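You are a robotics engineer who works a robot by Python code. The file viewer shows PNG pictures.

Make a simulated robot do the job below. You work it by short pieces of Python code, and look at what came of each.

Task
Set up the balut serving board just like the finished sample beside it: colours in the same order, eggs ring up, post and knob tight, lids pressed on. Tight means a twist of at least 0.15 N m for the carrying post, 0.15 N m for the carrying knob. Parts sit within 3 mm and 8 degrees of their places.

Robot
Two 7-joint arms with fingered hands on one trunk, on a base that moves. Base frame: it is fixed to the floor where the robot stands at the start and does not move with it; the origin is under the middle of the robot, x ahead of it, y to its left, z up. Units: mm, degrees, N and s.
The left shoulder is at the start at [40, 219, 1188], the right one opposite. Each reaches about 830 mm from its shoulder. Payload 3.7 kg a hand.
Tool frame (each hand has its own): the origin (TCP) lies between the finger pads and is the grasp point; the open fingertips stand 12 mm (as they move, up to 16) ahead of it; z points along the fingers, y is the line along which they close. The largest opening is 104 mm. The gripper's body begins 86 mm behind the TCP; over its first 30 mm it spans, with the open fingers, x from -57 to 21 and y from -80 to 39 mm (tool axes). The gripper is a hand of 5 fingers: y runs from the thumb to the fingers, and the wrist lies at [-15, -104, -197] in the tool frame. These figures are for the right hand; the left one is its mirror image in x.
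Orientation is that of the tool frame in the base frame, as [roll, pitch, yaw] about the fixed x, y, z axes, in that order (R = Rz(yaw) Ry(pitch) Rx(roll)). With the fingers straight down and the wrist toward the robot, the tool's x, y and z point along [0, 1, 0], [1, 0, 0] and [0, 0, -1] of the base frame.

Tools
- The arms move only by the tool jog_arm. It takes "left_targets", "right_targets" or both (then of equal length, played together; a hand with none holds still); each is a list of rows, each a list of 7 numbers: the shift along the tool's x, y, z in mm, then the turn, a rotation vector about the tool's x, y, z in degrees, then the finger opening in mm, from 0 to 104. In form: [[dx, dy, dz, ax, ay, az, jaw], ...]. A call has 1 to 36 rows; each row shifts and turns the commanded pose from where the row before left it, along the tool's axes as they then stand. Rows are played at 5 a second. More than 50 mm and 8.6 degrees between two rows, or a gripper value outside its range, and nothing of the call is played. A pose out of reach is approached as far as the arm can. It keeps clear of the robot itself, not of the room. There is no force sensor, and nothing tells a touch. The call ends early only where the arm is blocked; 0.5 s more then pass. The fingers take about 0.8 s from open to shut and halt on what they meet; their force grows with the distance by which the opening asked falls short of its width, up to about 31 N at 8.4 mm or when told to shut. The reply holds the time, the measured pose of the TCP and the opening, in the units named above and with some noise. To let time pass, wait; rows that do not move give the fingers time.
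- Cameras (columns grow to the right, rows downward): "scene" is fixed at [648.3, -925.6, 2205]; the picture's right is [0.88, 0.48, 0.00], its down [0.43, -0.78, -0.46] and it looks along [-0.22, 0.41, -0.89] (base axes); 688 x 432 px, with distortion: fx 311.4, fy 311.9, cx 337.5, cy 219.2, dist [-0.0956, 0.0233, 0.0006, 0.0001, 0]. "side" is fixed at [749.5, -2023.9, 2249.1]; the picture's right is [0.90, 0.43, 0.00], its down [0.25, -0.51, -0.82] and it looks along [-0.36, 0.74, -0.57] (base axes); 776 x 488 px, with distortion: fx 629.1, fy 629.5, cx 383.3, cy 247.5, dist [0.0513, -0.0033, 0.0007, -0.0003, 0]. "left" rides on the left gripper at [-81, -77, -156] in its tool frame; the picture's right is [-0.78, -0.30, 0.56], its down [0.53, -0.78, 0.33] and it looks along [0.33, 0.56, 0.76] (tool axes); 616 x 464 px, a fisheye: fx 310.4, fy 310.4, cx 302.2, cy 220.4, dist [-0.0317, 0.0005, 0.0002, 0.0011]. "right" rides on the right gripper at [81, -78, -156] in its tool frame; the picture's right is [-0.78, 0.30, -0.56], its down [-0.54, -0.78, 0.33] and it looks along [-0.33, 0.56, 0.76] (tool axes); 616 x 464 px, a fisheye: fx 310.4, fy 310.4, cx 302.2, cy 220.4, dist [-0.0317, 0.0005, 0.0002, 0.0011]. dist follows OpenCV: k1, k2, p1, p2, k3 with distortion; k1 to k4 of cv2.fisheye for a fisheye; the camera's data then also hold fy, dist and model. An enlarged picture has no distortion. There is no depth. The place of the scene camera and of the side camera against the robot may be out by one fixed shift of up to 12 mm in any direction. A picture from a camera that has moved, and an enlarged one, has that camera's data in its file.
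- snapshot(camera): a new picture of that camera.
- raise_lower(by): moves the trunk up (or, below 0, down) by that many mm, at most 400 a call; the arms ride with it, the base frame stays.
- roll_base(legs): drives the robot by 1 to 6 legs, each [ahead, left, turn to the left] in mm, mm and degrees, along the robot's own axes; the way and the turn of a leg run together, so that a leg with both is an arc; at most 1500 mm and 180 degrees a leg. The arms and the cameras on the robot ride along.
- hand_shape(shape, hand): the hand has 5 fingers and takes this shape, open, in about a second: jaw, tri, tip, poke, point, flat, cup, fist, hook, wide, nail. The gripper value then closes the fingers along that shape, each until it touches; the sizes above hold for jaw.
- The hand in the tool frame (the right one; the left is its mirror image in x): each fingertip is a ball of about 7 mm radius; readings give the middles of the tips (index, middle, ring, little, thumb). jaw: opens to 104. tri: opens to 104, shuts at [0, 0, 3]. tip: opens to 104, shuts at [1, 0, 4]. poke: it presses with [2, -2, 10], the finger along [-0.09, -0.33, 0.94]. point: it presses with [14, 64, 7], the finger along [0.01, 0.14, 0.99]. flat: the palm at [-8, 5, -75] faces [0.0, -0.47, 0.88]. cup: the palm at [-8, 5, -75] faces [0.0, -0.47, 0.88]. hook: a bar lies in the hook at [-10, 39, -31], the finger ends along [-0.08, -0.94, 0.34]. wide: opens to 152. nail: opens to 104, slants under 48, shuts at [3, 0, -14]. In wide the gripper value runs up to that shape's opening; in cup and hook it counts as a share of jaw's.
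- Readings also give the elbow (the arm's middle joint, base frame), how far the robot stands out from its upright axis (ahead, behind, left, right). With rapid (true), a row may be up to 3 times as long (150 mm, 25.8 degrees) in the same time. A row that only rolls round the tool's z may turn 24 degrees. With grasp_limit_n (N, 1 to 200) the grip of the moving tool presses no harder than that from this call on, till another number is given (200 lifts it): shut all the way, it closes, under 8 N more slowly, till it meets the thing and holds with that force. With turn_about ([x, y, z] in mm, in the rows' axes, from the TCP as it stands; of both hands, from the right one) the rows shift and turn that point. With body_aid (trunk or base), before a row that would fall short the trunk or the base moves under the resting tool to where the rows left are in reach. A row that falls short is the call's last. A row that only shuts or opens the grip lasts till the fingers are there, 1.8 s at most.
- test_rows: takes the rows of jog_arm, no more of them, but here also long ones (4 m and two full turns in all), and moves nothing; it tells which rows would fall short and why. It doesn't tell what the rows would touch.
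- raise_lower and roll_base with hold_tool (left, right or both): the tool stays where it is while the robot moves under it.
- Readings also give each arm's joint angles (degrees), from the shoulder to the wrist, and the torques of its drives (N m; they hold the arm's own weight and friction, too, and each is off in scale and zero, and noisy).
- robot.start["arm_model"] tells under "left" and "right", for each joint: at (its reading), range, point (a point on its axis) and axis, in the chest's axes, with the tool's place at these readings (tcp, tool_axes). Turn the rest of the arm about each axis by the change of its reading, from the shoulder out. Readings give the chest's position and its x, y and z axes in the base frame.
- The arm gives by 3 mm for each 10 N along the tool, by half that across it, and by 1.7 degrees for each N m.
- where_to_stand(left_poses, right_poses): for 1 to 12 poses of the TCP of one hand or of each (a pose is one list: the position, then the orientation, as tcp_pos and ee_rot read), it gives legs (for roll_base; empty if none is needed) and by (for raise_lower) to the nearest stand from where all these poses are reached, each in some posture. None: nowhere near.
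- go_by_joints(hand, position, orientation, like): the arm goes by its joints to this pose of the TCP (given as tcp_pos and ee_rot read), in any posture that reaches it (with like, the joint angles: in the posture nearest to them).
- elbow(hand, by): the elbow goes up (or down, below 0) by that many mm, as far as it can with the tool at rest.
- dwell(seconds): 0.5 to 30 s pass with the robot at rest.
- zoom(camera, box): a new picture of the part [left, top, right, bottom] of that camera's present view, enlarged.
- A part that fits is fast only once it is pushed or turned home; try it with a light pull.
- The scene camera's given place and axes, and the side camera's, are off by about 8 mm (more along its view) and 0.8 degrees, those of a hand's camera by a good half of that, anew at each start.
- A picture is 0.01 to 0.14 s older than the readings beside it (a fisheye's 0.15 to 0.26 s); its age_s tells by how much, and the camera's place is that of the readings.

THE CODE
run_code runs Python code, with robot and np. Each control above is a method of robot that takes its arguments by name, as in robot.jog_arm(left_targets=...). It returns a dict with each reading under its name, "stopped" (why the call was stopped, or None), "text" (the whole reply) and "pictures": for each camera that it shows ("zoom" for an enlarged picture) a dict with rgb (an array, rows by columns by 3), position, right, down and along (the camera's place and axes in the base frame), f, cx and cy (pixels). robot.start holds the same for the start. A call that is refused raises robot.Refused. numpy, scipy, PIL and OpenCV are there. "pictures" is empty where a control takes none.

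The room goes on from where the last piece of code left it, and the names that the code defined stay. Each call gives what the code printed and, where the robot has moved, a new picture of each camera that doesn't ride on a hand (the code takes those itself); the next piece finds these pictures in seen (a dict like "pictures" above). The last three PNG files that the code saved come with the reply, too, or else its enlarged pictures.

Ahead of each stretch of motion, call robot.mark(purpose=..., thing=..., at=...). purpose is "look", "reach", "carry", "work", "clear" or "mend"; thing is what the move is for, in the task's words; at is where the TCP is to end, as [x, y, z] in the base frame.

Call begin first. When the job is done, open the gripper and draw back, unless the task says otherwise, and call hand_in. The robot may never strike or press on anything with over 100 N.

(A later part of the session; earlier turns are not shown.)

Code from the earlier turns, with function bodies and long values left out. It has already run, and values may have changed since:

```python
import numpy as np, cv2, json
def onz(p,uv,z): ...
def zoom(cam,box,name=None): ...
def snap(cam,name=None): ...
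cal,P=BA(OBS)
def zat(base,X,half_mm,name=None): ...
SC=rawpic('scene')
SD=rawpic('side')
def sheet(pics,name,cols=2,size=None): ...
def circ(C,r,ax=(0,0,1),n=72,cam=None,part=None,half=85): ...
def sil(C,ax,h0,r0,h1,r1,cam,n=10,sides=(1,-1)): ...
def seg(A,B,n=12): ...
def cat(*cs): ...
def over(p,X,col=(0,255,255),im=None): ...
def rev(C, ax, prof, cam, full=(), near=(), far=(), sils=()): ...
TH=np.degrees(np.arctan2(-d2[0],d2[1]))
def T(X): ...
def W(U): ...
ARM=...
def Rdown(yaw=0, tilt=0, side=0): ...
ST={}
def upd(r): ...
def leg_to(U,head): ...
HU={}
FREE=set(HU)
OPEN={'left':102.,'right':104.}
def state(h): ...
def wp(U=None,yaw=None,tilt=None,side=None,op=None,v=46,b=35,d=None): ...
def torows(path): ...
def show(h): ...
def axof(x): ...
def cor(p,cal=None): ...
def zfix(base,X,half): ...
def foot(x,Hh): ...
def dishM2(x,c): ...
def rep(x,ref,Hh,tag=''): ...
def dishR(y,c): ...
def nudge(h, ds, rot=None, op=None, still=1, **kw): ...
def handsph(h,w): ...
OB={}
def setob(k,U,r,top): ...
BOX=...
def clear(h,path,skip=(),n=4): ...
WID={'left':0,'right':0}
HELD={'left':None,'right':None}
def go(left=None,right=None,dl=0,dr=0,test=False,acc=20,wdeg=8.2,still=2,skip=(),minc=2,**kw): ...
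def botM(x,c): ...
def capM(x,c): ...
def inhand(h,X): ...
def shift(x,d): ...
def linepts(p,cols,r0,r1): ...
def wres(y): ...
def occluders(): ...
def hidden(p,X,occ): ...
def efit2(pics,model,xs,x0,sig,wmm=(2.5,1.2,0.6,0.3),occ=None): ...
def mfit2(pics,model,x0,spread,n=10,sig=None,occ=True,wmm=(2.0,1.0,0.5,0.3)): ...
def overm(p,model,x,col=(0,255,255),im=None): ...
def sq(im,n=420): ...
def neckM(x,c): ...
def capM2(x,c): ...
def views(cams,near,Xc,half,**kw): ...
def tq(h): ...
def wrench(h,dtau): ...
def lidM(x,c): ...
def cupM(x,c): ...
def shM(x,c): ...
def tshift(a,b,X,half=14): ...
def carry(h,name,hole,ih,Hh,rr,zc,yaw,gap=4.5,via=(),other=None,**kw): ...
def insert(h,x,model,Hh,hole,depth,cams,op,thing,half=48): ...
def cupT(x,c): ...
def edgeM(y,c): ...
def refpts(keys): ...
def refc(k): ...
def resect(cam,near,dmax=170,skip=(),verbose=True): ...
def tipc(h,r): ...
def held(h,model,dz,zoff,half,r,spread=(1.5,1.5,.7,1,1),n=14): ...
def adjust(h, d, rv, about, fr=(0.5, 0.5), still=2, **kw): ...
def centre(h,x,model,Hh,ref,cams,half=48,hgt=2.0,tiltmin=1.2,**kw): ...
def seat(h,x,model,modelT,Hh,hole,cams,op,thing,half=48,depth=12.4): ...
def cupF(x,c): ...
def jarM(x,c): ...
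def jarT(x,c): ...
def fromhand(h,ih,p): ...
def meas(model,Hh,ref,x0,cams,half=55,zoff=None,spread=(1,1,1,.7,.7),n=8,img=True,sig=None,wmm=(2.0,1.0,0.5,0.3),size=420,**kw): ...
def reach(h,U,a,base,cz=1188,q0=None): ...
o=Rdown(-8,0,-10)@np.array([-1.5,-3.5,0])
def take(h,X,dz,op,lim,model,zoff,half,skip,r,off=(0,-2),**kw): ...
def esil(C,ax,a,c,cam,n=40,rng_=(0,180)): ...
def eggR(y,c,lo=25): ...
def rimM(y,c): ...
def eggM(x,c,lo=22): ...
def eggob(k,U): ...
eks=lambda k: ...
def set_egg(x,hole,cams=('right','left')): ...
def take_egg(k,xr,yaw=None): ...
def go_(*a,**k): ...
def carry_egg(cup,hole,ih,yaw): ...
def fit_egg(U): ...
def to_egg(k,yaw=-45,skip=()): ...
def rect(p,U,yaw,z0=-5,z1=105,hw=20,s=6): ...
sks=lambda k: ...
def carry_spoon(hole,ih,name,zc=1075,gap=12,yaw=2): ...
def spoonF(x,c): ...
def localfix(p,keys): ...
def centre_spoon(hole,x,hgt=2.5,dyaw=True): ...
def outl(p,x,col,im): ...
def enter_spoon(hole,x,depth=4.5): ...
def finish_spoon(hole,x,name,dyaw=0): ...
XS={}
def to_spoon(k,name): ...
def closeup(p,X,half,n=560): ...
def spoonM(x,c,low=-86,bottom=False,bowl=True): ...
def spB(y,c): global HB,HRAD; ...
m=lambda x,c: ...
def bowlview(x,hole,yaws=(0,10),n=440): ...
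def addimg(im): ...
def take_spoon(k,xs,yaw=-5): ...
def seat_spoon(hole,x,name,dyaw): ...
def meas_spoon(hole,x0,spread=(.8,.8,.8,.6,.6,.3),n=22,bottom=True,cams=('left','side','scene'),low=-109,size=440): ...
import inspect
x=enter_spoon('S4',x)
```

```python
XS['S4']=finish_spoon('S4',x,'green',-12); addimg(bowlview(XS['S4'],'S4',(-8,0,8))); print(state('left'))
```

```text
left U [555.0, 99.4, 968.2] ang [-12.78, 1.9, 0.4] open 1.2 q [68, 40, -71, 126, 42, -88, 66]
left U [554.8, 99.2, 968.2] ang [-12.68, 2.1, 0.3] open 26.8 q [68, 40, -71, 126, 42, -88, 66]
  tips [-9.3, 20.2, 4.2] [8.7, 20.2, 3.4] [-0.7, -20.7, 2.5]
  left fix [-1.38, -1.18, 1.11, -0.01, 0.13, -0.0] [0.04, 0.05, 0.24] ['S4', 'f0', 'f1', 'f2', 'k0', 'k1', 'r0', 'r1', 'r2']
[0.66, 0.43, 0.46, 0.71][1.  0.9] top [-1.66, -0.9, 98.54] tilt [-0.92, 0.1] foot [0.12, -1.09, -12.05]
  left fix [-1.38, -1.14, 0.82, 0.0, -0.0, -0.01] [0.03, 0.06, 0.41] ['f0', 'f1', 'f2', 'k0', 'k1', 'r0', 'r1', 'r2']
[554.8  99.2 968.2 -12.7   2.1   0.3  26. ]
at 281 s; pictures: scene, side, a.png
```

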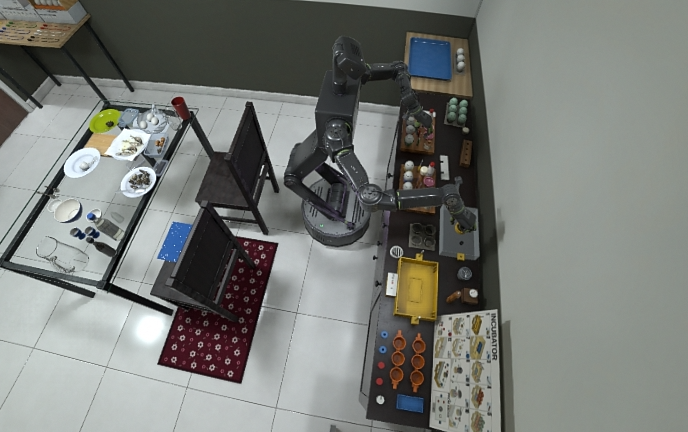

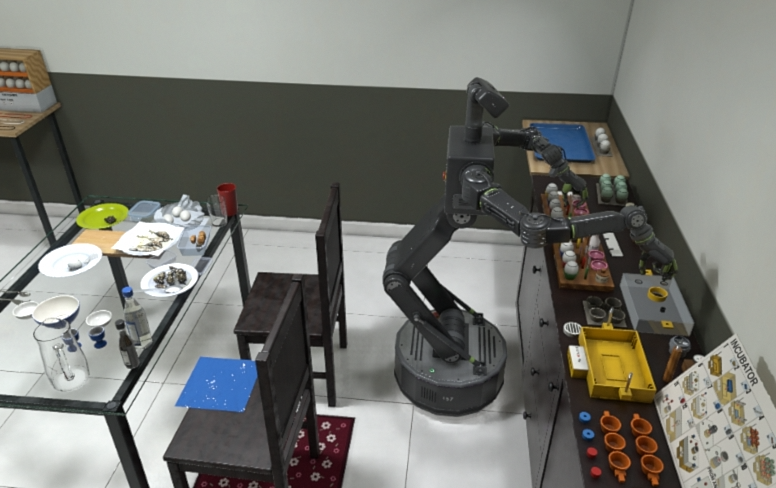

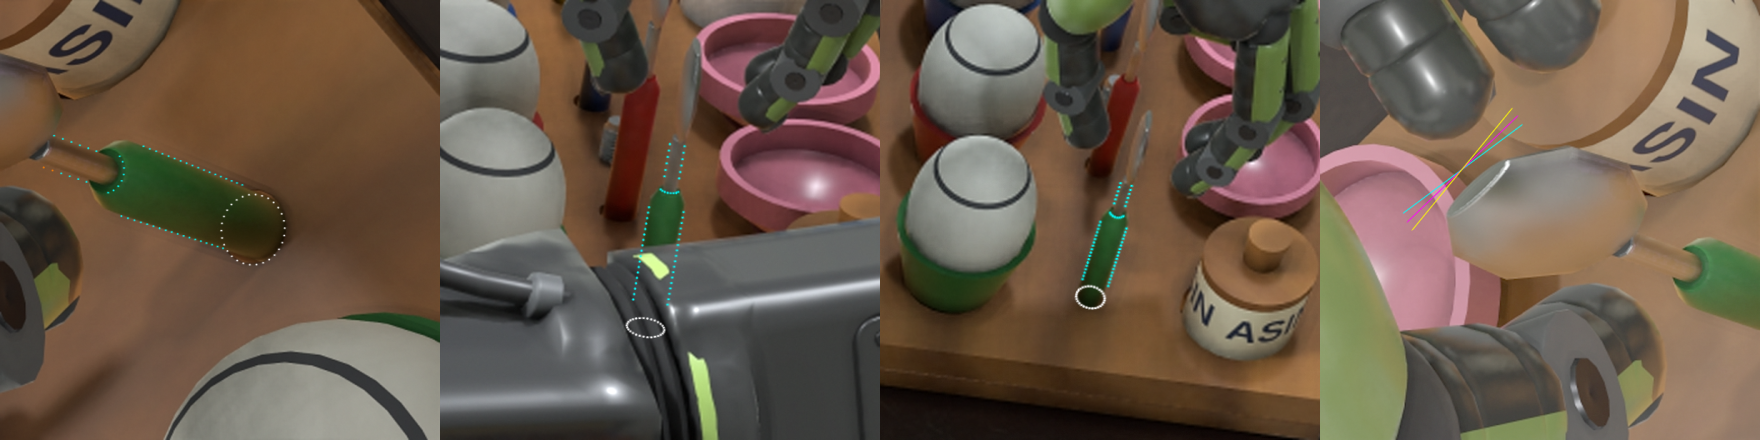

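```python
for k,v in OB.items(): print(k,np.round(np.hstack(v),0))
print(BOX); print(WID,HELD,OPEN,FREE)
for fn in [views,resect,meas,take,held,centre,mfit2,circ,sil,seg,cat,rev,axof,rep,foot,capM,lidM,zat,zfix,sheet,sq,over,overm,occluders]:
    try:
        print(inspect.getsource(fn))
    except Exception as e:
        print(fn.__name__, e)
```

```text
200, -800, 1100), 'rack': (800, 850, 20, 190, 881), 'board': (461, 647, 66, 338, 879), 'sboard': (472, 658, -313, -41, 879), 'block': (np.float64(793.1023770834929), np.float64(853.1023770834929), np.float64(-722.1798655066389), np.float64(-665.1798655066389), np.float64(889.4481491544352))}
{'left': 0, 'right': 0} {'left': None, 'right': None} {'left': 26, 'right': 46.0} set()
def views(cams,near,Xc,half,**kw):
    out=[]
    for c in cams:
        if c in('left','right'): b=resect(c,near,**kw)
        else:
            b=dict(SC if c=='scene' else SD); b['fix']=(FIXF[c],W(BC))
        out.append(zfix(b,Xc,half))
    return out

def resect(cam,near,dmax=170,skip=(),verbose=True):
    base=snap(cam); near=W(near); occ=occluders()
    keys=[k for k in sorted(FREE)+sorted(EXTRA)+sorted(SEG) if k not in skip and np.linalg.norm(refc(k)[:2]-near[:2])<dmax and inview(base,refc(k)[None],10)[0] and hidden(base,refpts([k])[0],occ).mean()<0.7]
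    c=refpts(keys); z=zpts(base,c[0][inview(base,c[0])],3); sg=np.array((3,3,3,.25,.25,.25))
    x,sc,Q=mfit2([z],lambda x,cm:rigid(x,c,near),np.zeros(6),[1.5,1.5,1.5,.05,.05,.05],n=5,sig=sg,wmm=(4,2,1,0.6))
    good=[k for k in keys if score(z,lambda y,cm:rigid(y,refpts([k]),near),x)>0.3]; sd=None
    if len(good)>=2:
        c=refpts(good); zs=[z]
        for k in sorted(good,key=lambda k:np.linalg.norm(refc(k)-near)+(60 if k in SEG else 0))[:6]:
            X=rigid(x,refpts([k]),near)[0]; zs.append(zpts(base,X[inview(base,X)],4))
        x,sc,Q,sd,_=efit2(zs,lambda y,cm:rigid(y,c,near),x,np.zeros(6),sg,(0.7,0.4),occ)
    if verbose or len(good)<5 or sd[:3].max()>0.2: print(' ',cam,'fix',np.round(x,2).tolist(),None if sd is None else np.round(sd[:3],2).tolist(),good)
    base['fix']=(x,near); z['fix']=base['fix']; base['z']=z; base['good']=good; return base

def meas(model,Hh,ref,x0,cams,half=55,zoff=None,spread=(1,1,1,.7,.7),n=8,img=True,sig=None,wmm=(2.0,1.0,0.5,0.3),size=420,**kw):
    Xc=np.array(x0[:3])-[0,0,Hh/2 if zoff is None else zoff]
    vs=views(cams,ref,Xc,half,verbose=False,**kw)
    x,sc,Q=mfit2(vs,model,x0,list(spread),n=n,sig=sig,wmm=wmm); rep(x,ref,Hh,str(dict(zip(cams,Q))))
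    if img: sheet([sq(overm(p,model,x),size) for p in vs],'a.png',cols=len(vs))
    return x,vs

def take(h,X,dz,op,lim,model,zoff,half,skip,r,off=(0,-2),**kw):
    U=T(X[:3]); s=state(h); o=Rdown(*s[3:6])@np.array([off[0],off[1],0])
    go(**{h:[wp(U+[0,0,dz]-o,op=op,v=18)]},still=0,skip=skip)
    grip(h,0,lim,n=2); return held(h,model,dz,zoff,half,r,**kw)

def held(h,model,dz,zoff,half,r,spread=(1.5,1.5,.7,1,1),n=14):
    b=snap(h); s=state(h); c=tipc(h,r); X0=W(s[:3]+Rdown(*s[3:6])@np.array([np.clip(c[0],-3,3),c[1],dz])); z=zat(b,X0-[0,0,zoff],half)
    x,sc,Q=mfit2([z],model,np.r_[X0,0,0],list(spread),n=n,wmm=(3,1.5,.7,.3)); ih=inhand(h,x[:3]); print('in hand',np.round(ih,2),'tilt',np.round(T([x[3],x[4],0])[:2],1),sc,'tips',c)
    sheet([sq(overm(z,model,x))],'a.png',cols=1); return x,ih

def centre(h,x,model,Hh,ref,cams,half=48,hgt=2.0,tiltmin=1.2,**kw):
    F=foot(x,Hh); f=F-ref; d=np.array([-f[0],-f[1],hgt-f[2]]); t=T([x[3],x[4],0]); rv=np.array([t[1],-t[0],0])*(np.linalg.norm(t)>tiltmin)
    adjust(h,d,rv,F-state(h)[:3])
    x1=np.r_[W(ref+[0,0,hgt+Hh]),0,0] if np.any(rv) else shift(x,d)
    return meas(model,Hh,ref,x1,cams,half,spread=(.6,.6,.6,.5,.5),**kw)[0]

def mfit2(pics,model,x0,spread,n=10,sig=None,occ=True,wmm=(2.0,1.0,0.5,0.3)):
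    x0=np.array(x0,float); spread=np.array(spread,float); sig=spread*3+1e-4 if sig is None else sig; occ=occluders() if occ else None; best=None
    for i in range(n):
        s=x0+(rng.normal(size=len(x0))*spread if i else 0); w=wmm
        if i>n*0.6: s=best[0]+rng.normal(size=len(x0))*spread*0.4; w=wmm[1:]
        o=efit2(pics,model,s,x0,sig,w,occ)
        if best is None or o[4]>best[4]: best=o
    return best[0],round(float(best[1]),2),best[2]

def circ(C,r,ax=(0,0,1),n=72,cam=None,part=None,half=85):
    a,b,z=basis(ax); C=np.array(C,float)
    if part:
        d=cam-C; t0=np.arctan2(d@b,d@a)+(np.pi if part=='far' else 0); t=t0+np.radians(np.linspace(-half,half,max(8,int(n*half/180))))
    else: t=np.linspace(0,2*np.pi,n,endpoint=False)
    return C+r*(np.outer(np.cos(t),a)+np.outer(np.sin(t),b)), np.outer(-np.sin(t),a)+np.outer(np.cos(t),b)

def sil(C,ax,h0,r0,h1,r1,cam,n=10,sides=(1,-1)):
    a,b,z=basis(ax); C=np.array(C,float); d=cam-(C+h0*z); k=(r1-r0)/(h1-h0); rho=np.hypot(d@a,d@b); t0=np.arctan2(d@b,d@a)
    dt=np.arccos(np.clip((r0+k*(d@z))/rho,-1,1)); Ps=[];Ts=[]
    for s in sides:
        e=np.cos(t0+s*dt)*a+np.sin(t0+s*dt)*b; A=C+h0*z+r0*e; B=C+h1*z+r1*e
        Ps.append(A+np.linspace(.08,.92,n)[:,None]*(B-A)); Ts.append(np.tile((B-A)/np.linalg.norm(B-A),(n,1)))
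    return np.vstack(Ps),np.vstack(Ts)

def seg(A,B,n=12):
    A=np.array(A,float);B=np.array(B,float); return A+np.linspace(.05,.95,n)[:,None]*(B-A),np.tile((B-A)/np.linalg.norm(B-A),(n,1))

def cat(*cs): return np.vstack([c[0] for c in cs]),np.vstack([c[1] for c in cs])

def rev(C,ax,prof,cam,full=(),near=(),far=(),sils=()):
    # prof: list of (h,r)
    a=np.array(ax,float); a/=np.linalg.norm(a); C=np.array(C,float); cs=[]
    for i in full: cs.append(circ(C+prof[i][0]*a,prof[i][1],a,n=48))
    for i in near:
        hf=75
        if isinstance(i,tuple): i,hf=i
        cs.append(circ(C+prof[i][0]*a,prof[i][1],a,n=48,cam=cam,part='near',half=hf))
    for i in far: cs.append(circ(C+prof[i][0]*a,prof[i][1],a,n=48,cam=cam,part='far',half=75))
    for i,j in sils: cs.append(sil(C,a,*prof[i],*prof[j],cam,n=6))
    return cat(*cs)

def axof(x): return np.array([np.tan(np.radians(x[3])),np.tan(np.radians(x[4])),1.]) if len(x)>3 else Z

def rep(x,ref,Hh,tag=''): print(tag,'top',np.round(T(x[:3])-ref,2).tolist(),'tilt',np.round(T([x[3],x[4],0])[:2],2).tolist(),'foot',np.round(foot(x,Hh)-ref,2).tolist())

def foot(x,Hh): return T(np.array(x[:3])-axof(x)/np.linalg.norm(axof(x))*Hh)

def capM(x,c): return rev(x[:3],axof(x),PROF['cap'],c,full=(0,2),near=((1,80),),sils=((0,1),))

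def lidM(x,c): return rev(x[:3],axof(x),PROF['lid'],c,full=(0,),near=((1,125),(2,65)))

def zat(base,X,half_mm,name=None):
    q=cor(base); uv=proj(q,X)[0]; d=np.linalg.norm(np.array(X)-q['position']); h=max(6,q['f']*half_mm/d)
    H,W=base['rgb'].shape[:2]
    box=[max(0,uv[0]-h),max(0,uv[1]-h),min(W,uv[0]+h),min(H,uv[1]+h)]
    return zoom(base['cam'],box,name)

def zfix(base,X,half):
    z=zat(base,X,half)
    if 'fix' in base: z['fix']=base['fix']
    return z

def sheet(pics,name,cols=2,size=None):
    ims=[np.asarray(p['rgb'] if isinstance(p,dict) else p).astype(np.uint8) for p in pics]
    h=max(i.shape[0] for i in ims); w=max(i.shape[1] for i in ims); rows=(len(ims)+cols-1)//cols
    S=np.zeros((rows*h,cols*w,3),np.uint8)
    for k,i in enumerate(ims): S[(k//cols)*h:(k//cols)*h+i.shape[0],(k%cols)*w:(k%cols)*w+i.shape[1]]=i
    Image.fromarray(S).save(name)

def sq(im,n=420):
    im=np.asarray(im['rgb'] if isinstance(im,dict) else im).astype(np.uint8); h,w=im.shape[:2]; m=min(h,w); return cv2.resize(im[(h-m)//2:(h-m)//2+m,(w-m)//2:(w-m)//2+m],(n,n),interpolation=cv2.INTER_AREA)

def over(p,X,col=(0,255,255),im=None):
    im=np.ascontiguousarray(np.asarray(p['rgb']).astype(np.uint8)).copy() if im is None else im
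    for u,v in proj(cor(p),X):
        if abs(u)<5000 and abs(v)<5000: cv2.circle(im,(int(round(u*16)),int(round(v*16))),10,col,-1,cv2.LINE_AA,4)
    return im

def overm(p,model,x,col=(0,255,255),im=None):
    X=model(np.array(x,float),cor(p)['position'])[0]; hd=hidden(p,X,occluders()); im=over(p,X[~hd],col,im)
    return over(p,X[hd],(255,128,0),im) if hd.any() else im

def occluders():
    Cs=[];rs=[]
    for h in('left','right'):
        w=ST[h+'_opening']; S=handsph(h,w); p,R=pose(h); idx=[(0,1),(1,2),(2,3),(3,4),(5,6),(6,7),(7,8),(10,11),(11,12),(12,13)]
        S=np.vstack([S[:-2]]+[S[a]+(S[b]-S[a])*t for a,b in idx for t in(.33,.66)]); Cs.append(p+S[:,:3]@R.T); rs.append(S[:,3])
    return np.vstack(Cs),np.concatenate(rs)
at 281 s; pictures: none, as the robot has not moved
```

```python
for k,v in OB.items(): print(k,np.round(np.array(v,float)).astype(int).tolist(),end='; ')
print(); print({k:np.round(np.array(v,float)).astype(int).tolist() for k,v in BOX.items()})
print({k:ST[k] for k in ST if 'joint' in k or 'chest' in k or 'robot' in k or 'elbow' in k})
for h in ARM: print(h,ARM[h]['rg'].tolist())
print({k:np.round(T(v),1).tolist() for k,v in P.items() if 'post' in k or 'knob' in k or 'stud' in k})
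ims=[sq(zat(SC,W([739.6,-723.1,925]),100),480),sq(zat(SD,W([739.6,-723.1,925]),100),480),sq(zat(SC,W([821,255,875]),50),480),sq(zat(SD,W([821,255,875]),50),480),sq(zat(SC,W([565,-178,970]),110),480),sq(zat(SD,W([565,-178,970]),110),480)]
sheet(ims,'a.png',cols=3)
```

```text
knob [821, 256, 19, 897]; fan [799, -602, 31, 901]; thermo [822, -694, 20, 920]; pin [587, -561, 4, 981]; post [740, -723, 13, 990]; s_post [565, -178, 20, 1035]; s_bottle [619, -78, 16, 962]; s_jar [620, -274, 21, 924]; s_egg0 [509, -77, 26, 947]; s_sp0 [563, -76, 11, 978]; s_egg1 [509, -143, 26, 947]; s_sp1 [563, -142, 11, 978]; s_egg2 [509, -209, 26, 947]; s_sp2 [563, -208, 11, 978]; s_egg3 [509, -274, 26, 947]; s_sp3 [563, -273, 11, 978]; s_dish1 [619, -144, 28, 902]; s_dish2 [619, -209, 28, 902]; g_egg00 [738, 345, 27, 921]; g_egg01 [800, 345, 27, 921]; g_egg10 [738, 407, 27, 921]; g_egg11 [800, 407, 27, 921]; g_egg20 [738, 469, 27, 921]; g_egg21 [800, 469, 27, 921]; dish1 [608, 235, 28, 900]; bottle [608, 301, 21, 921]; bottle_n [608, 301, 12, 964]; red [499, 169, 26, 909]; green [499, 104, 26, 909]; dish2 [608, 169, 28, 899]; yellow [499, 301, 26, 909]; jar [608, 104, 21, 912]; jar_k [608, 104, 8, 926]; pin2 [588, -850, 4, 981]; blue [499, 235, 26, 909]; eggC1 [499, 301, 24, 928]; eggC1t [499, 301, 19, 939]; eggC1u [499, 301, 12, 948]; eggC2 [499, 235, 24, 928]; eggC2t [499, 235, 19, 939]; eggC2u [499, 235, 12, 948]; eggC3 [499, 169, 24, 928]; eggC3t [499, 169, 19, 939]; eggC3u [499, 169, 12, 948]; eggC4 [499, 104, 24, 928]; eggC4t [499, 104, 19, 939]; eggC4u [499, 104, 12, 948]; sp_S1 [554, 302, 4, 976]; sp_S1a [554, 309, 4, 971]; sp_S1b [554, 295, 4, 971]; sp_S2 [553, 234, 4, 977]; sp_S2a [553, 241, 4, 972]; sp_S2b [553, 227, 4, 972]; sp_S3 [553, 170, 4, 976]; sp_S3a [553, 177, 4, 971]; sp_S3b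 [553, 163, 4, 971]; sp_S4 [551, 103, 4, 978]; sp_S4a [551, 110, 4, 973]; sp_S4b [551, 96, 4, 973]; 
{'greylid': [690, 870, -520, -255, 907], 'tray': [500, 675, -830, -572, 911], 'woodtable': [430, 900, 560, 1000, 900], 'poster': [700, 900, -1200, -800, 1100], 'rack': [800, 850, 20, 190, 881], 'board': [461, 647, 66, 338, 879], 'sboard': [472, 658, -313, -41, 879], 'block': [793, 853, -722, -665, 889]}
{'left_joint angles': [67.6, 39.9, -70.7, 126.5, 42.4, -88.3, 65.5], 'left_joint torques': [11.92, 0.82, 6.45, 1.28, -0.62, 0.37, 0.05], 'left_elbow': [228.4, 522.6, 1095.8], 'right_joint angles': [90.4, 59.4, -80.8, 70.3, -109.5, 65.7, -152.3], 'right_joint torques': [14.27, -0.03, 6.14, 1.26, -0.22, -0.64, -0.04], 'right_elbow': [461.7, -336.8, 1192.4], 'robot x, y, heading': [99.6, 45.2, 19.1], 'chest position': [104.1, 45.9, 1187.0], 'chest axes': [[0.9451, 0.3267, -0.0025], [-0.3267, 0.9451, 0.0011], [0.0027, -0.0003, 1.0]], "left joints allow a turn about the tool's z of": [230.0, -100.0], "right joints allow a turn about the tool's z of": [90.0, -10.0]}
left [[-66.0, 170.0], [-23.0, 147.0], [-147.0, 147.0], [2.0, 144.0], [-164.0, 164.0], [-115.0, 115.0], [-172.0, 172.0]]
right [[-66.0, 170.0], [-23.0, 147.0], [-147.0, 147.0], [2.0, 144.0], [-164.0, 164.0], [-115.0, 115.0], [-172.0, 172.0]]
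{'knob': [820.5, 255.8, 895.7], 'post': [739.6, -723.1, 989.8], 's_knob': [564.7, -178.2, 1035.2], 'post0': [739.4, -723.1, 989.5]}
at 281 s; pictures: a.png
```

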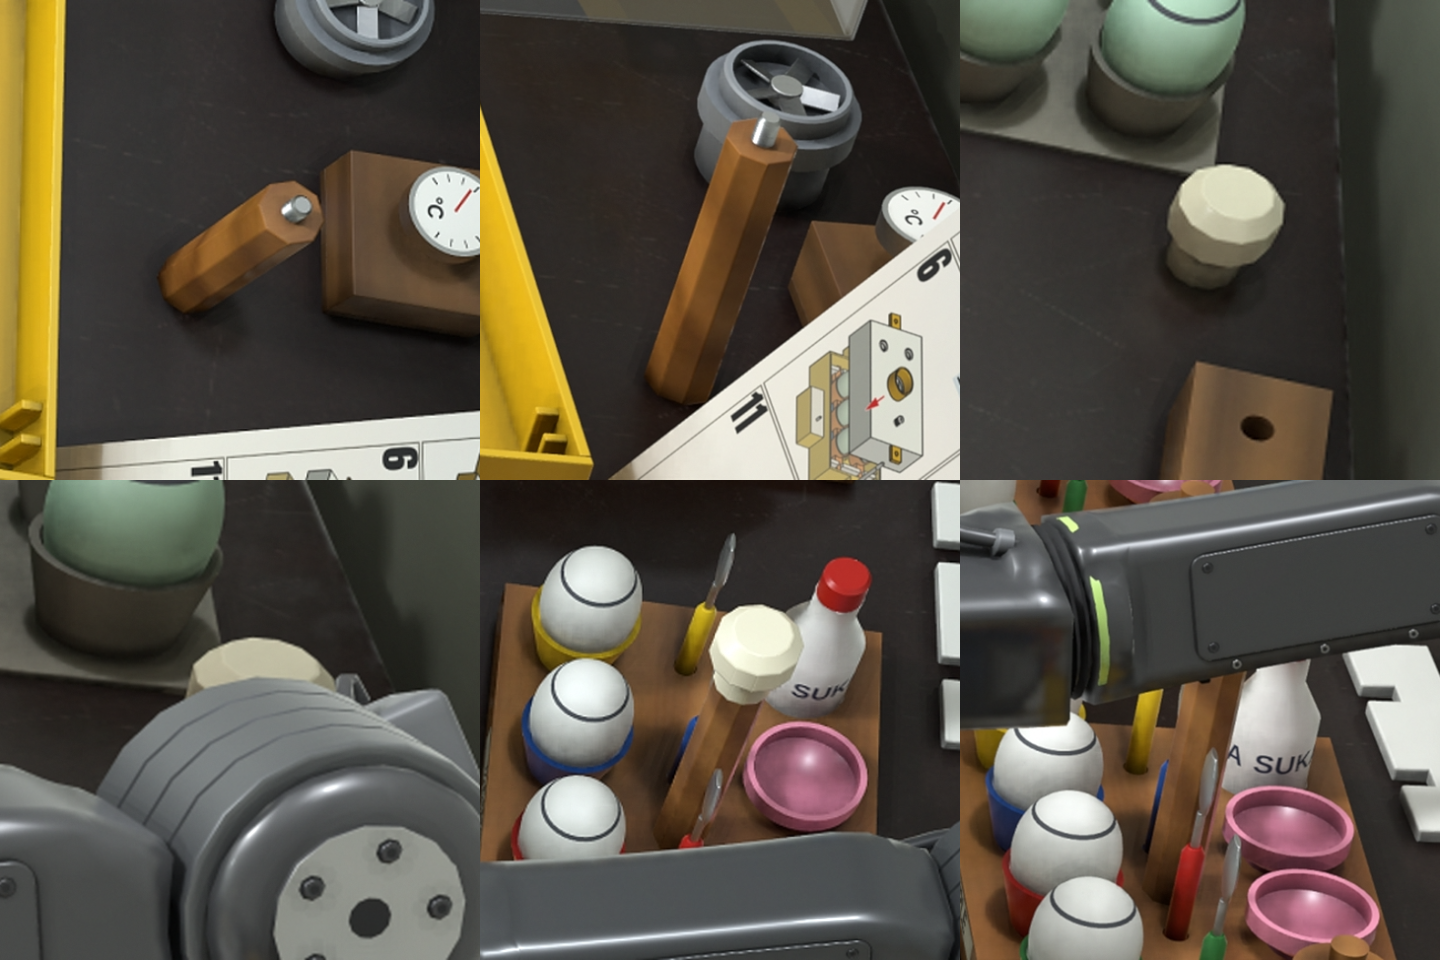

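```python
def yrange(h,U,base,y0=0,q0=None,step=10,lim=260):
    q,e=reach(h,U,[y0,0,0],base,cz=1187,q0=q0); out=[]
    if e>1: return None,e
    for sg in(1,-1):
        qq=q.copy(); y=y0
        while abs(y-y0)<lim:
            q2,e2=reach(h,U,[y+sg*step,0,0],base,cz=1187,q0=qq)
            if e2>1 or np.abs(q2-qq).max()>30: break
            qq=q2; y+=sg*step
        out.append((y,np.round(qq).astype(int).tolist()))
    return np.round(q).astype(int).tolist(),out
for vb in(10,100,200,300):
    print(vb,'R',yrange('right',[552.6,202.2,1000],(112,vb,0),y0=-10))
    print(vb,'L',yrange('left',[552.6,202.2,1030],(112,vb,0),y0=-10))
    print(vb,'knob',[(y,round(reach('left',[821,255,885],[y,0,0],(112,vb,0),cz=1187)[1],1)) for y in(-40,-20,0,20,40)])
for vb in(-200,-260,-320,-400):
    print(vb,'post',yrange('right',[739.6,-723.1,968],(112,vb,0),y0=-30))
for i in range(3):
    r=robot.snapshot(camera='left'); print([k for k in r if k!='pictures'][:40] if i==0 else '', r.get('right_joint torques'))
```

```text
10 R ([98, -19, -96, 74, -116, 92, -76], [(70, [97, -1, -97, 81, -91, 48, -166]), (-10, [98, -19, -96, 74, -116, 92, -76])])
10 L ([79, 59, -68, 128, 62, -82, 56], [(120, [128, 12, -140, 90, 127, -95, 169]), (-220, [113, 22, -120, 82, 122, -111, -169])])
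10 knob [(-40, np.float64(6.4)), (-20, np.float64(0.0)), (0, np.float64(0.0)), (20, np.float64(0.0)), (40, np.float64(0.0))]
100 R ([106, -4, -103, 95, -110, 87, -69], [(70, [98, 15, -98, 96, -90, 47, -167]), (-60, [107, -20, -109, 68, -87, 104, -38])])
100 L ([86, 43, -77, 125, 58, -88, 70], [(120, [128, -4, -142, 80, 140, -94, 169]), (-220, [112, 8, -119, 73, 129, -110, -165])])
100 knob [(-40, np.float64(0.0)), (-20, np.float64(0.0)), (0, np.float64(0.0)), (20, np.float64(0.0)), (40, np.float64(0.0))]
200 R ([108, 14, -106, 112, -114, 85, -69], [(60, [108, 30, -110, 110, -93, 40, -157]), (-270, [109, 27, -114, 97, -51, 42, 141])])
200 L ([93, 24, -85, 116, 58, -89, 82], [(120, [124, -20, -142, 62, 149, -101, 169]), (-220, [110, -9, -120, 55, 136, -112, -165])])
200 knob [(-40, np.float64(3.9)), (-20, np.float64(0.0)), (0, np.float64(0.0)), (20, np.float64(0.0)), (40, np.float64(15.8))]
300 R ([105, 34, -104, 124, -119, 85, -77], [(50, [109, 48, -111, 118, -97, 43, -156]), (-270, [101, 45, -103, 101, -58, 54, 136])])
300 L ([100, 5, -93, 102, 63, -85, 89], [(70, [107, -20, -104, 63, 94, -112, 147]), (-170, [97, -17, -99, 31, 135, -109, -117])])
300 knob [(-40, np.float64(22.2)), (-20, np.float64(12.1)), (0, np.float64(14.1)), (20, np.float64(28.2)), (40, np.float64(51.3))]
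-200 post ([90, 55, -96, 56, -109, 55, -141], [(-20, [92, 56, -100, 54, -98, 50, -156]), (-90, [90, 28, -103, 19, -115, 81, -95])])
-260 post ([90, 54, -95, 66, -116, 60, -129], [(-10, [95, 56, -104, 63, -96, 48, -158]), (-100, [90, 21, -105, 17, -112, 90, -83])])
-320 post ([90, 51, -95, 74, -120, 65, -119], [(0, [95, 55, -103, 69, -96, 47, -161]), (-100, [93, 21, -111, 31, -107, 95, -71])])
-400 post ([92, 45, -97, 79, -123, 70, -108], [(10, [96, 51, -104, 75, -95, 46, -161]), (-110, [89, 4, -112, 8, -102, 101, -68])])
['stopped', 'text', 'taken'] None
 None
 None
at 281 s; pictures: none, as the robot has not moved
```

```python
robot.mark(purpose='clear',thing='green spoon',at=W([590,350,1065]).tolist())
go(left=[wp(d=[0,0,60],v=28,b=25),wp([590,350,1065],yaw=0,tilt=0,side=0,op=56)],skip=('sp_S4','sp_S4a','sp_S4b'),still=0)
def longtest(h,states):
    r=robot.test_rows(**{h+'_targets':torows(np.array([state(h)]+[np.array(s,float) for s in states]))}); return r['text']
for vb in(190,):
    U=[552.6,202.2-(vb-10),1000]
    S=[[*U[:2],1100,20,0,0,30],[*U,50,0,0,30]]+[[*U,y,0,0,30] for y in range(20,-281,-30)]
    print(vb,longtest('right',S))
```

```text
left U [592.2, 350.7, 1064.8] ang [-0.37, -0.1, 0.0] open 54.5 q [70, 72, -52, 114, 69, -80, 38]
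  off by [2.2, 0.7, -0.2, -0.4, -0.1, 0.0]
190 every row is in reach
right fingertips at the last pose, as now bent (base frame): [[503.0, 228.0, 995.0], [521.0, 232.0, 996.0], [542.0, 196.0, 1055.0], [553.0, 197.0, 1062.0], [521.0, 169.0, 996.0]]
at 284 s; pictures: scene, side
```

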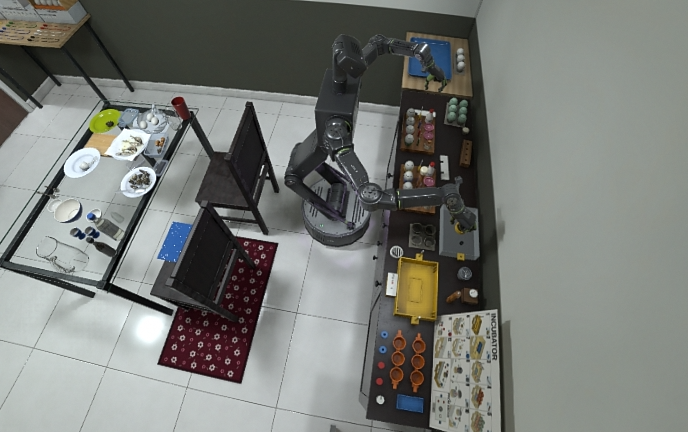

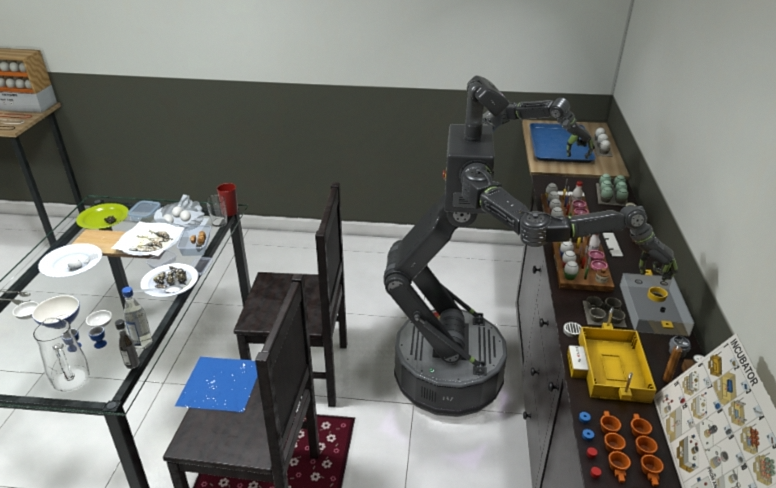

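```python
PD=dict(R=13.0,H=124.5,rs=3.8,hs=11.0)
def poly(C,ax,R,n,yaw):
    z=np.array(ax,float); z/=np.linalg.norm(z); a=W([1,0,0]); a=a-z*(a@z); a/=np.linalg.norm(a); b=np.cross(z,a)
    t=np.radians(yaw+(np.arange(n)+0.5)*360/n); tn=np.radians(yaw+(np.arange(n)+1)*360/n)   # face i lies between corners i and i+1
    return np.array(C)+R*(np.outer(np.cos(t),a)+np.outer(np.sin(t),b)), np.outer(np.cos(tn),a)+np.outer(np.sin(tn),b), z
def postM(x,c,D=None,top=True,bottom=True,inner=True,lo=0.0,stud=True):
    D=D or PD; Vt,N,z=poly(x[:3],axof(x),D['R'],8,x[5]); Vb=Vt-z*D['H']; vis=np.einsum('ij,ij->i',c-Vt,N)>0; cs=[]; C=np.array(x[:3])
    for i in range(8):
        j=(i+1)%8
        if top: cs.append(seg(Vt[i],Vt[j],4))
        if bottom and vis[i]: cs.append(seg(Vb[i],Vb[j],6))
        if (vis[i]!=vis[i-1]) or (inner and vis[i]): cs.append(seg(Vt[i],Vb[i]+z*lo,16 if vis[i]!=vis[i-1] else 8))
    if stud:
        cs.append(circ(C+z*D['hs'],D['rs'],z,n=20)); cs.append(sil(C,z,0,D['rs'],D['hs'],D['rs'],c,n=4))
    return cat(*cs)
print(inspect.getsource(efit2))
vs=views(('scene','side'),None,W([739.6,-723.1,925]),85)
best=[]
for yw in(0,15,30):
    m=lambda y,c:postM(np.r_[y[:3],0,0,y[3]],c,dict(R=y[4],H=y[5],rs=y[6],hs=y[7]))
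    X0=W([739.6,-723.1,979])
    o=mfit2(vs,m,np.r_[X0,yw,13,124.5,3.8,11],[3,3,3,5,.4,.7,.2,.5],n=14,wmm=(5,2.5,1,.5),occ=False); best.append(o); print(np.round(T(o[0][:3]),1),np.round(o[0][3:],2),o[1:])
o=max(best,key=lambda o:o[1]); sheet([over(p,m(o[0],cor(p)['position'])[0]) for p in vs],'a.png')
```

```text
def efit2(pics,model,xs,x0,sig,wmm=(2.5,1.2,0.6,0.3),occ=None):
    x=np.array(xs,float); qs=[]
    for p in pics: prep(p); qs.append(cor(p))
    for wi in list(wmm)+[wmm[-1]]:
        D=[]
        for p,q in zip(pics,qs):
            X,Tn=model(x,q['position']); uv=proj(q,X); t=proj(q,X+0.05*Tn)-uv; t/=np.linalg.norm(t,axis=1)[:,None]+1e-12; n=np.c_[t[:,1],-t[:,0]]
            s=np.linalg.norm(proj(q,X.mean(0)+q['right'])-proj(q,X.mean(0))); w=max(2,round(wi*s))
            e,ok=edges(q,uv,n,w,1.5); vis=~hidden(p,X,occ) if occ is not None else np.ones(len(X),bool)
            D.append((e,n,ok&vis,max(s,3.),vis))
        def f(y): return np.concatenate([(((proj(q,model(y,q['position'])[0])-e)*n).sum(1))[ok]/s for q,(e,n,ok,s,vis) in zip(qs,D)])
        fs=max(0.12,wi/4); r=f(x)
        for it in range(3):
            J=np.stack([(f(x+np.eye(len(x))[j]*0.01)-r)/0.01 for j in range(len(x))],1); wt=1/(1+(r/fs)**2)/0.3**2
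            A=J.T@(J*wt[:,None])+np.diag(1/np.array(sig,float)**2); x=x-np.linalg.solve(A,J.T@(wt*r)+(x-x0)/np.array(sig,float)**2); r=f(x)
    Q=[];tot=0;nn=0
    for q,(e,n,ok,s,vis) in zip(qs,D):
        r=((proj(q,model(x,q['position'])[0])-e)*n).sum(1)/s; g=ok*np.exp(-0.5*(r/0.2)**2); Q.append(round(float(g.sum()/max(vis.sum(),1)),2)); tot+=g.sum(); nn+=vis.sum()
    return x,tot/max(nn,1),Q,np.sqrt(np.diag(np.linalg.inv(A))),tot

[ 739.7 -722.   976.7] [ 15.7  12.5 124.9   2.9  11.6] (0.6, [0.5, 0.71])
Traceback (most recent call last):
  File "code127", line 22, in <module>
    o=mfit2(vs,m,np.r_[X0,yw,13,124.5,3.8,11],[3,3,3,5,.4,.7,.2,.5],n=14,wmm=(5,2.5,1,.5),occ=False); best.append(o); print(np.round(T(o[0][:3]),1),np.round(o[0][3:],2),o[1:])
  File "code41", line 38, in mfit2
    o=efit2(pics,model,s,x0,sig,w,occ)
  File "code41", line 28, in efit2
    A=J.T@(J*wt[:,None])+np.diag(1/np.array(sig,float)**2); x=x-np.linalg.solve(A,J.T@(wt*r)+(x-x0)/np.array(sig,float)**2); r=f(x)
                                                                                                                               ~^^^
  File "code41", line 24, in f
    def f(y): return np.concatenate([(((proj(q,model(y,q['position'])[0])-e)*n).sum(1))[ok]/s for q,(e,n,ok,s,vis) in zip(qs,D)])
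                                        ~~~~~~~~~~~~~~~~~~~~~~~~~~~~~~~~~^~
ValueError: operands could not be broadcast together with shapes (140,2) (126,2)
at 284 s; pictures: 1628_zoom.png, 1629_zoom.png
```

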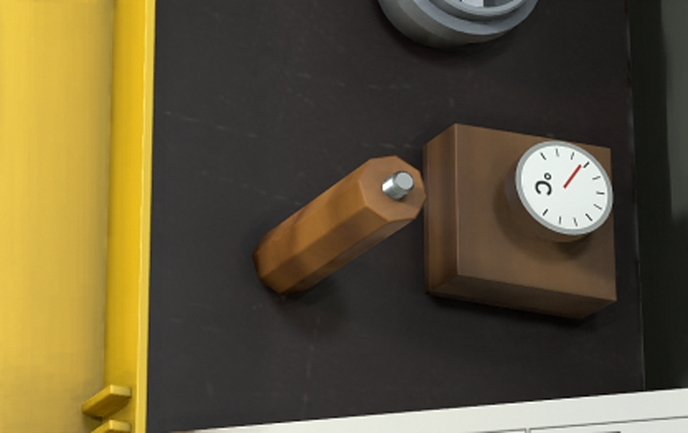

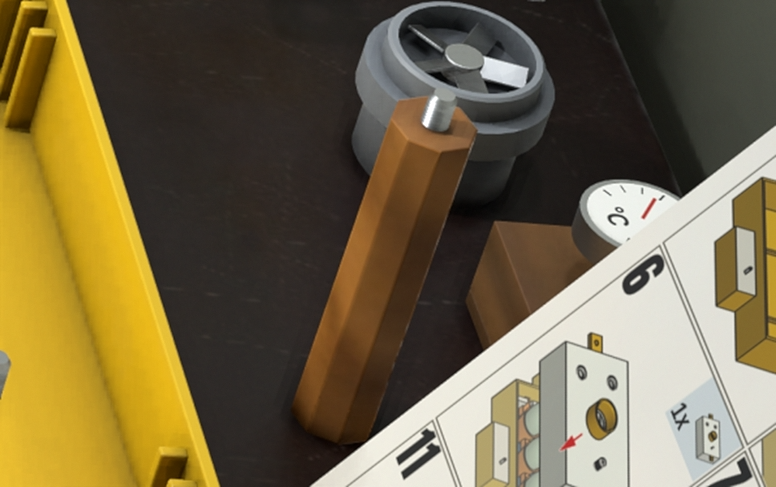

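```python
def postM(x,c,D=None,top=True,bottom=True,inner=True,lo=0.0,hi=0.0,stud=True):
    D=D or PD; Vt,N,z=poly(x[:3],axof(x),D['R'],8,x[5]); Vb=Vt-z*D['H']; f=np.einsum('ij,ij->i',c-Vt,N); vis=f>0; cs=[]; C=np.array(x[:3]); k=int(f.argmax())
    if top: cs+=[seg(Vt[i],Vt[(i+1)%8],4) for i in range(8)]
    if bottom: cs+=[seg(Vb[i%8],Vb[(i+1)%8],7) for i in(k-1,k,k+1)]
    a=k-1-int(vis[(k-2)%8]); b=k+2+int(vis[(k+2)%8])
    cs+=[seg(Vt[i%8]-z*hi,Vb[i%8]+z*lo,18) for i in(a,b)]
    if inner: cs+=[seg(Vt[i%8]-z*hi,Vb[i%8]+z*lo,9) for i in(k,k+1)]
    if stud: cs+=[circ(C+z*D['hs'],D['rs'],z,n=20),sil(C,z,0,D['rs'],D['hs'],D['rs'],c,n=4)]
    return cat(*cs)
best=[]
m=lambda y,c:postM(np.r_[y[:3],0,0,y[3]],c,dict(R=y[4],H=y[5],rs=y[6],hs=y[7]))
for yw in(0,15,30):
    X0=W([739.7,-722,977])
    o=mfit2(vs,m,np.r_[X0,yw,12.5,124.5,3.2,11],[1.5,1.5,1.5,5,.4,.7,.2,.5],n=14,wmm=(3,2,1,.5),occ=False); best.append(o); print(np.round(T(o[0][:3]),1),np.round(o[0][3:],2),o[1:])
o=max(best,key=lambda o:o[1]); sheet([over(p,m(o[0],cor(p)['position'])[0]) for p in vs],'a.png')
```

```text
[ 739.7 -721.9  976.6] [ 15.5  12.4 125.    2.9  11.6] (0.62, [0.51, 0.74])
[ 739.7 -722.   976.7] [ 15.5  12.4 125.    2.9  11.6] (0.63, [0.52, 0.74])
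[ 739.7 -722.   976.7] [ 15.6  12.5 125.    2.9  11.6] (0.63, [0.51, 0.74])
at 284 s; pictures: a.png
```

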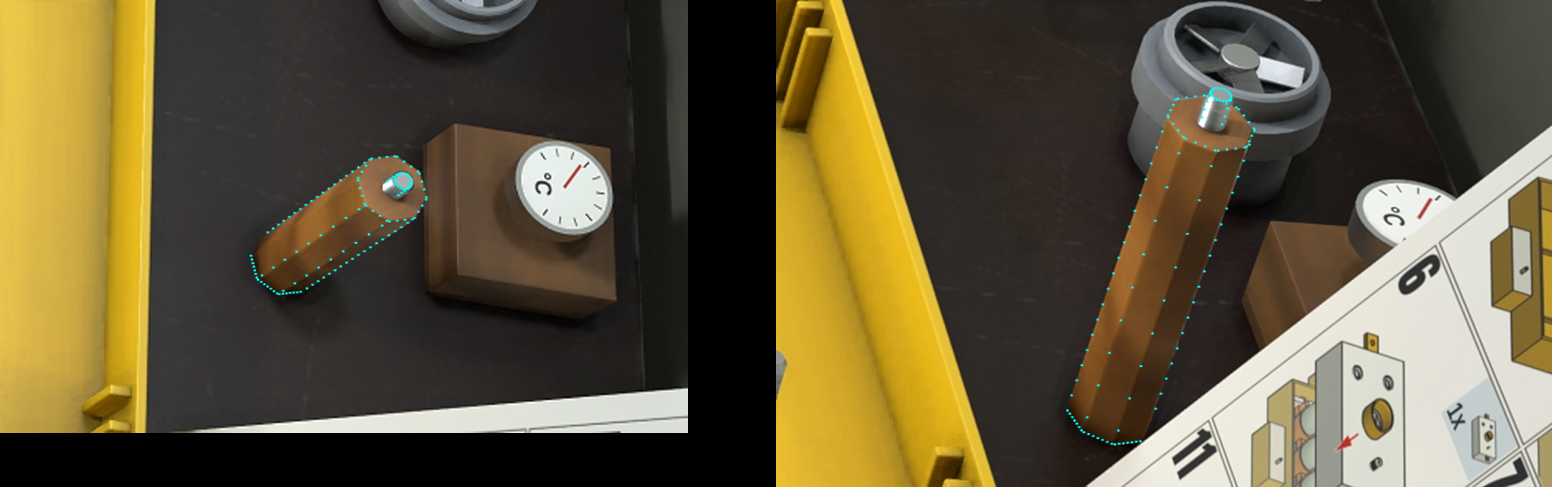

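```python
PD=dict(R=12.45,H=125.0,rs=3.0,hs=11.5)
for nm,uv in dict(ch1a=(345,346),ch1b=(331,405),ch2=(310,443)).items(): print(nm,np.round(T(onz(SD,uv,0))))
for nm,uv in dict(ch1a=(277,218),ch1b=(264,230),ch2=(252,268)).items(): print(nm,np.round(T(onz(SC,uv,0))))
print({k:v for k,v in ST.items() if 'out' in k or 'stand' in k}); print(T([*ST['robot x, y, heading'][:2],0]))
sheet([zoom('scene',[150,90,400,340])],'a.png',cols=1)
```

```text
ch1a [-422.  176.    0.]
ch1b [-420. -215.    0.]
ch2 [-471. -434.    0.]
ch1a [-368.  -21.    0.]
ch1b [-442. -142.    0.]
ch2 [-444. -461.    0.]
{'stands out': [677.0, 322.0, 589.0, 547.0], "left joints allow a turn about the tool's z of": [180.0, -150.0], "right joints allow a turn about the tool's z of": [90.0, -10.0]}
[108.9  10.6   0. ]
at 284 s; pictures: a.png
```

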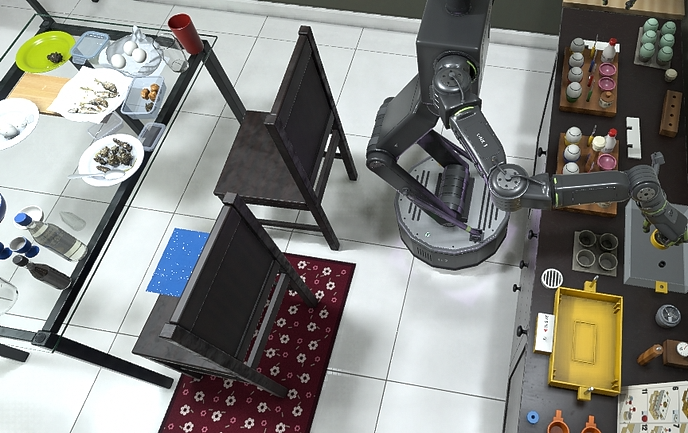

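```python
XP=W([739.7,-722,979.0])
robot.mark(purpose='reach',thing='carrying post',at=(XP-[0,0,6]).tolist())
r=upd(robot.roll_base(legs=[leg_to((110,-255),0)])); print(T([*ST['robot x, y, heading'][:2],0]),ST['robot x, y, heading'][2]-TH); show('left'); show('right')
b=snap('right'); z=zat(b,XP-[0,0,50],70)
m=lambda y,c:postM(np.r_[y[:3],0,0,y[3]],c)
o=mfit2([z],m,np.r_[XP,15.5],[4,4,3,2],n=24,wmm=(6,3,1,.5)); print(np.round(T(o[0][:3]),1),np.round(o[0][3:],2),o[1:])
sheet([b['rgb'],overm(z,m,o[0])],'a.png')
```

```text
[ 111.6 -257.4    0. ] -0.07033178012155616
left U [593.1, 79.1, 1063.8] ang [-0.57, -0.1, 0.0] open 54.5 q [70, 72, -52, 114, 69, -80, 38]
right U [723.6, -715.6, 1036.7] ang [-14.77, -0.1, -0.0] open 47.1 q [90, 59, -81, 70, -110, 65, -152]
[ 739.9 -725.5  976.5] [18.] (0.75, [0.75])
at 287 s; pictures: scene, side, a.png
```

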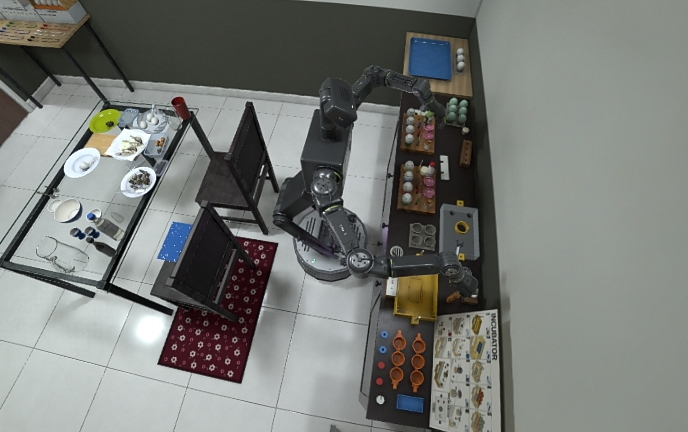

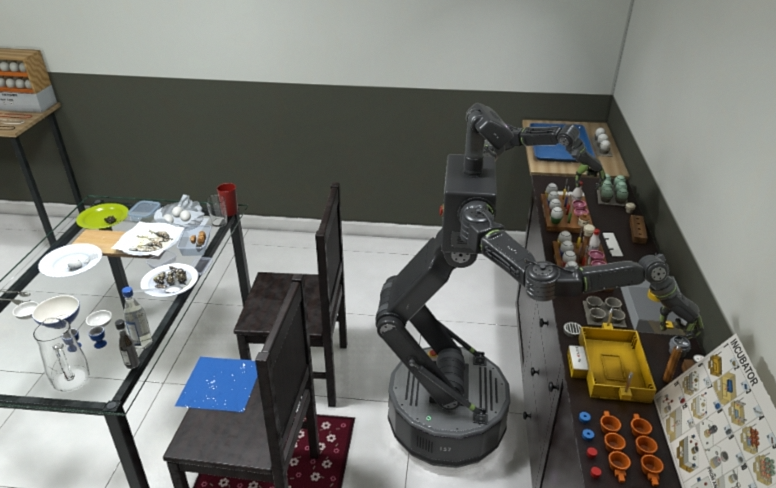

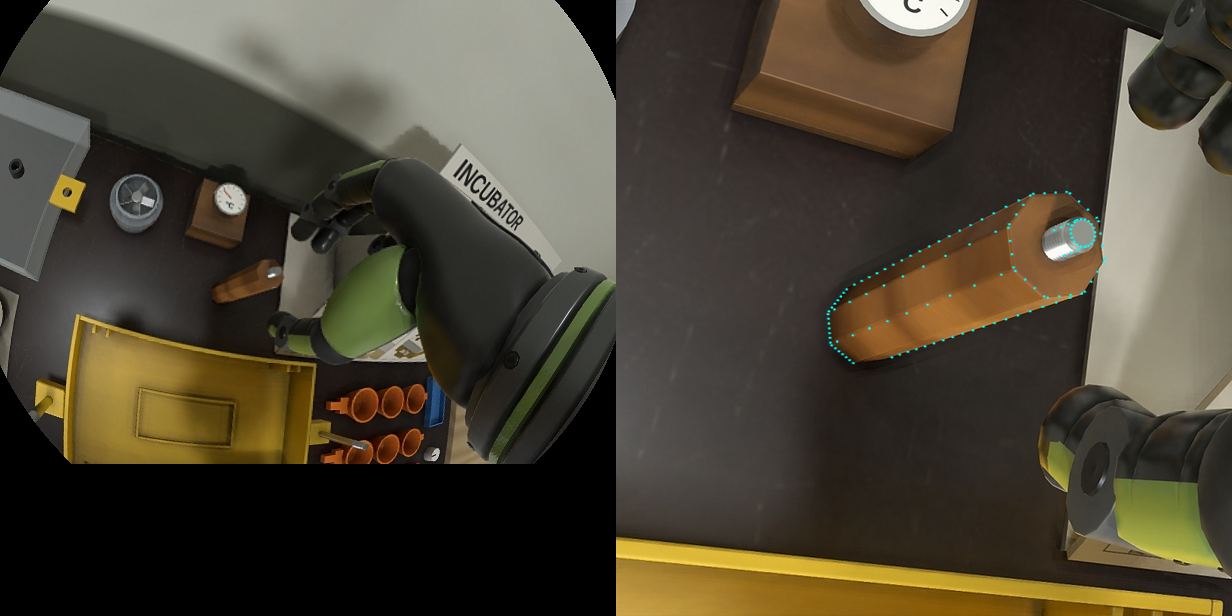

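```python
xp=np.r_[o[0][:3],0,0,o[0][3]]
U=T(xp[:3]); off=Rdown(-27)@np.array([-1.0,-2.0,0]); G=U+[0,0,-6.5]-off
go(right=[wp(G+[0,0,38],yaw=-27,tilt=0,side=0,v=30,b=14),wp(G,v=20)],skip=('post',))
b=snap('right'); z=zat(b,xp[:3]-[0,0,45],65)
o=mfit2([z],m,np.r_[xp[:3],18],[1.5,1.5,1.5,1],n=16,wmm=(3,1.5,.7,.3)); print(np.round(T(o[0][:3]),1),np.round(o[0][3:],2),o[1:],'in hand',np.round(inhand('right',o[0][:3]),2))
print(ST['right_fingertips'])
sheet([overm(z,m,o[0]),sq(zat(SC,xp[:3],40),464),sq(zat(SD,xp[:3],40),464)],'a.png',cols=3)
```

```text
right U [742.3, -725.0, 969.7] ang [-27.17, -0.0, -0.1] open 47.1 q [84, 55, -84, 65, -118, 61, -136]
  off by [0.2, 0.6, -0.3, -0.2, -0.0, -0.1]
[ 742.2 -723.3  975.2] [16.7] (0.67, [0.67]) in hand [ 1.4 -0.9 -5.5]
[[9.1, 30.3, 4.2], [-9.0, 30.7, 3.8], [-24.4, -7.1, -55.6], [-36.5, -8.2, -62.4], [0.2, -30.8, 2.1]]
at 288 s; pictures: scene, side, a.png
```

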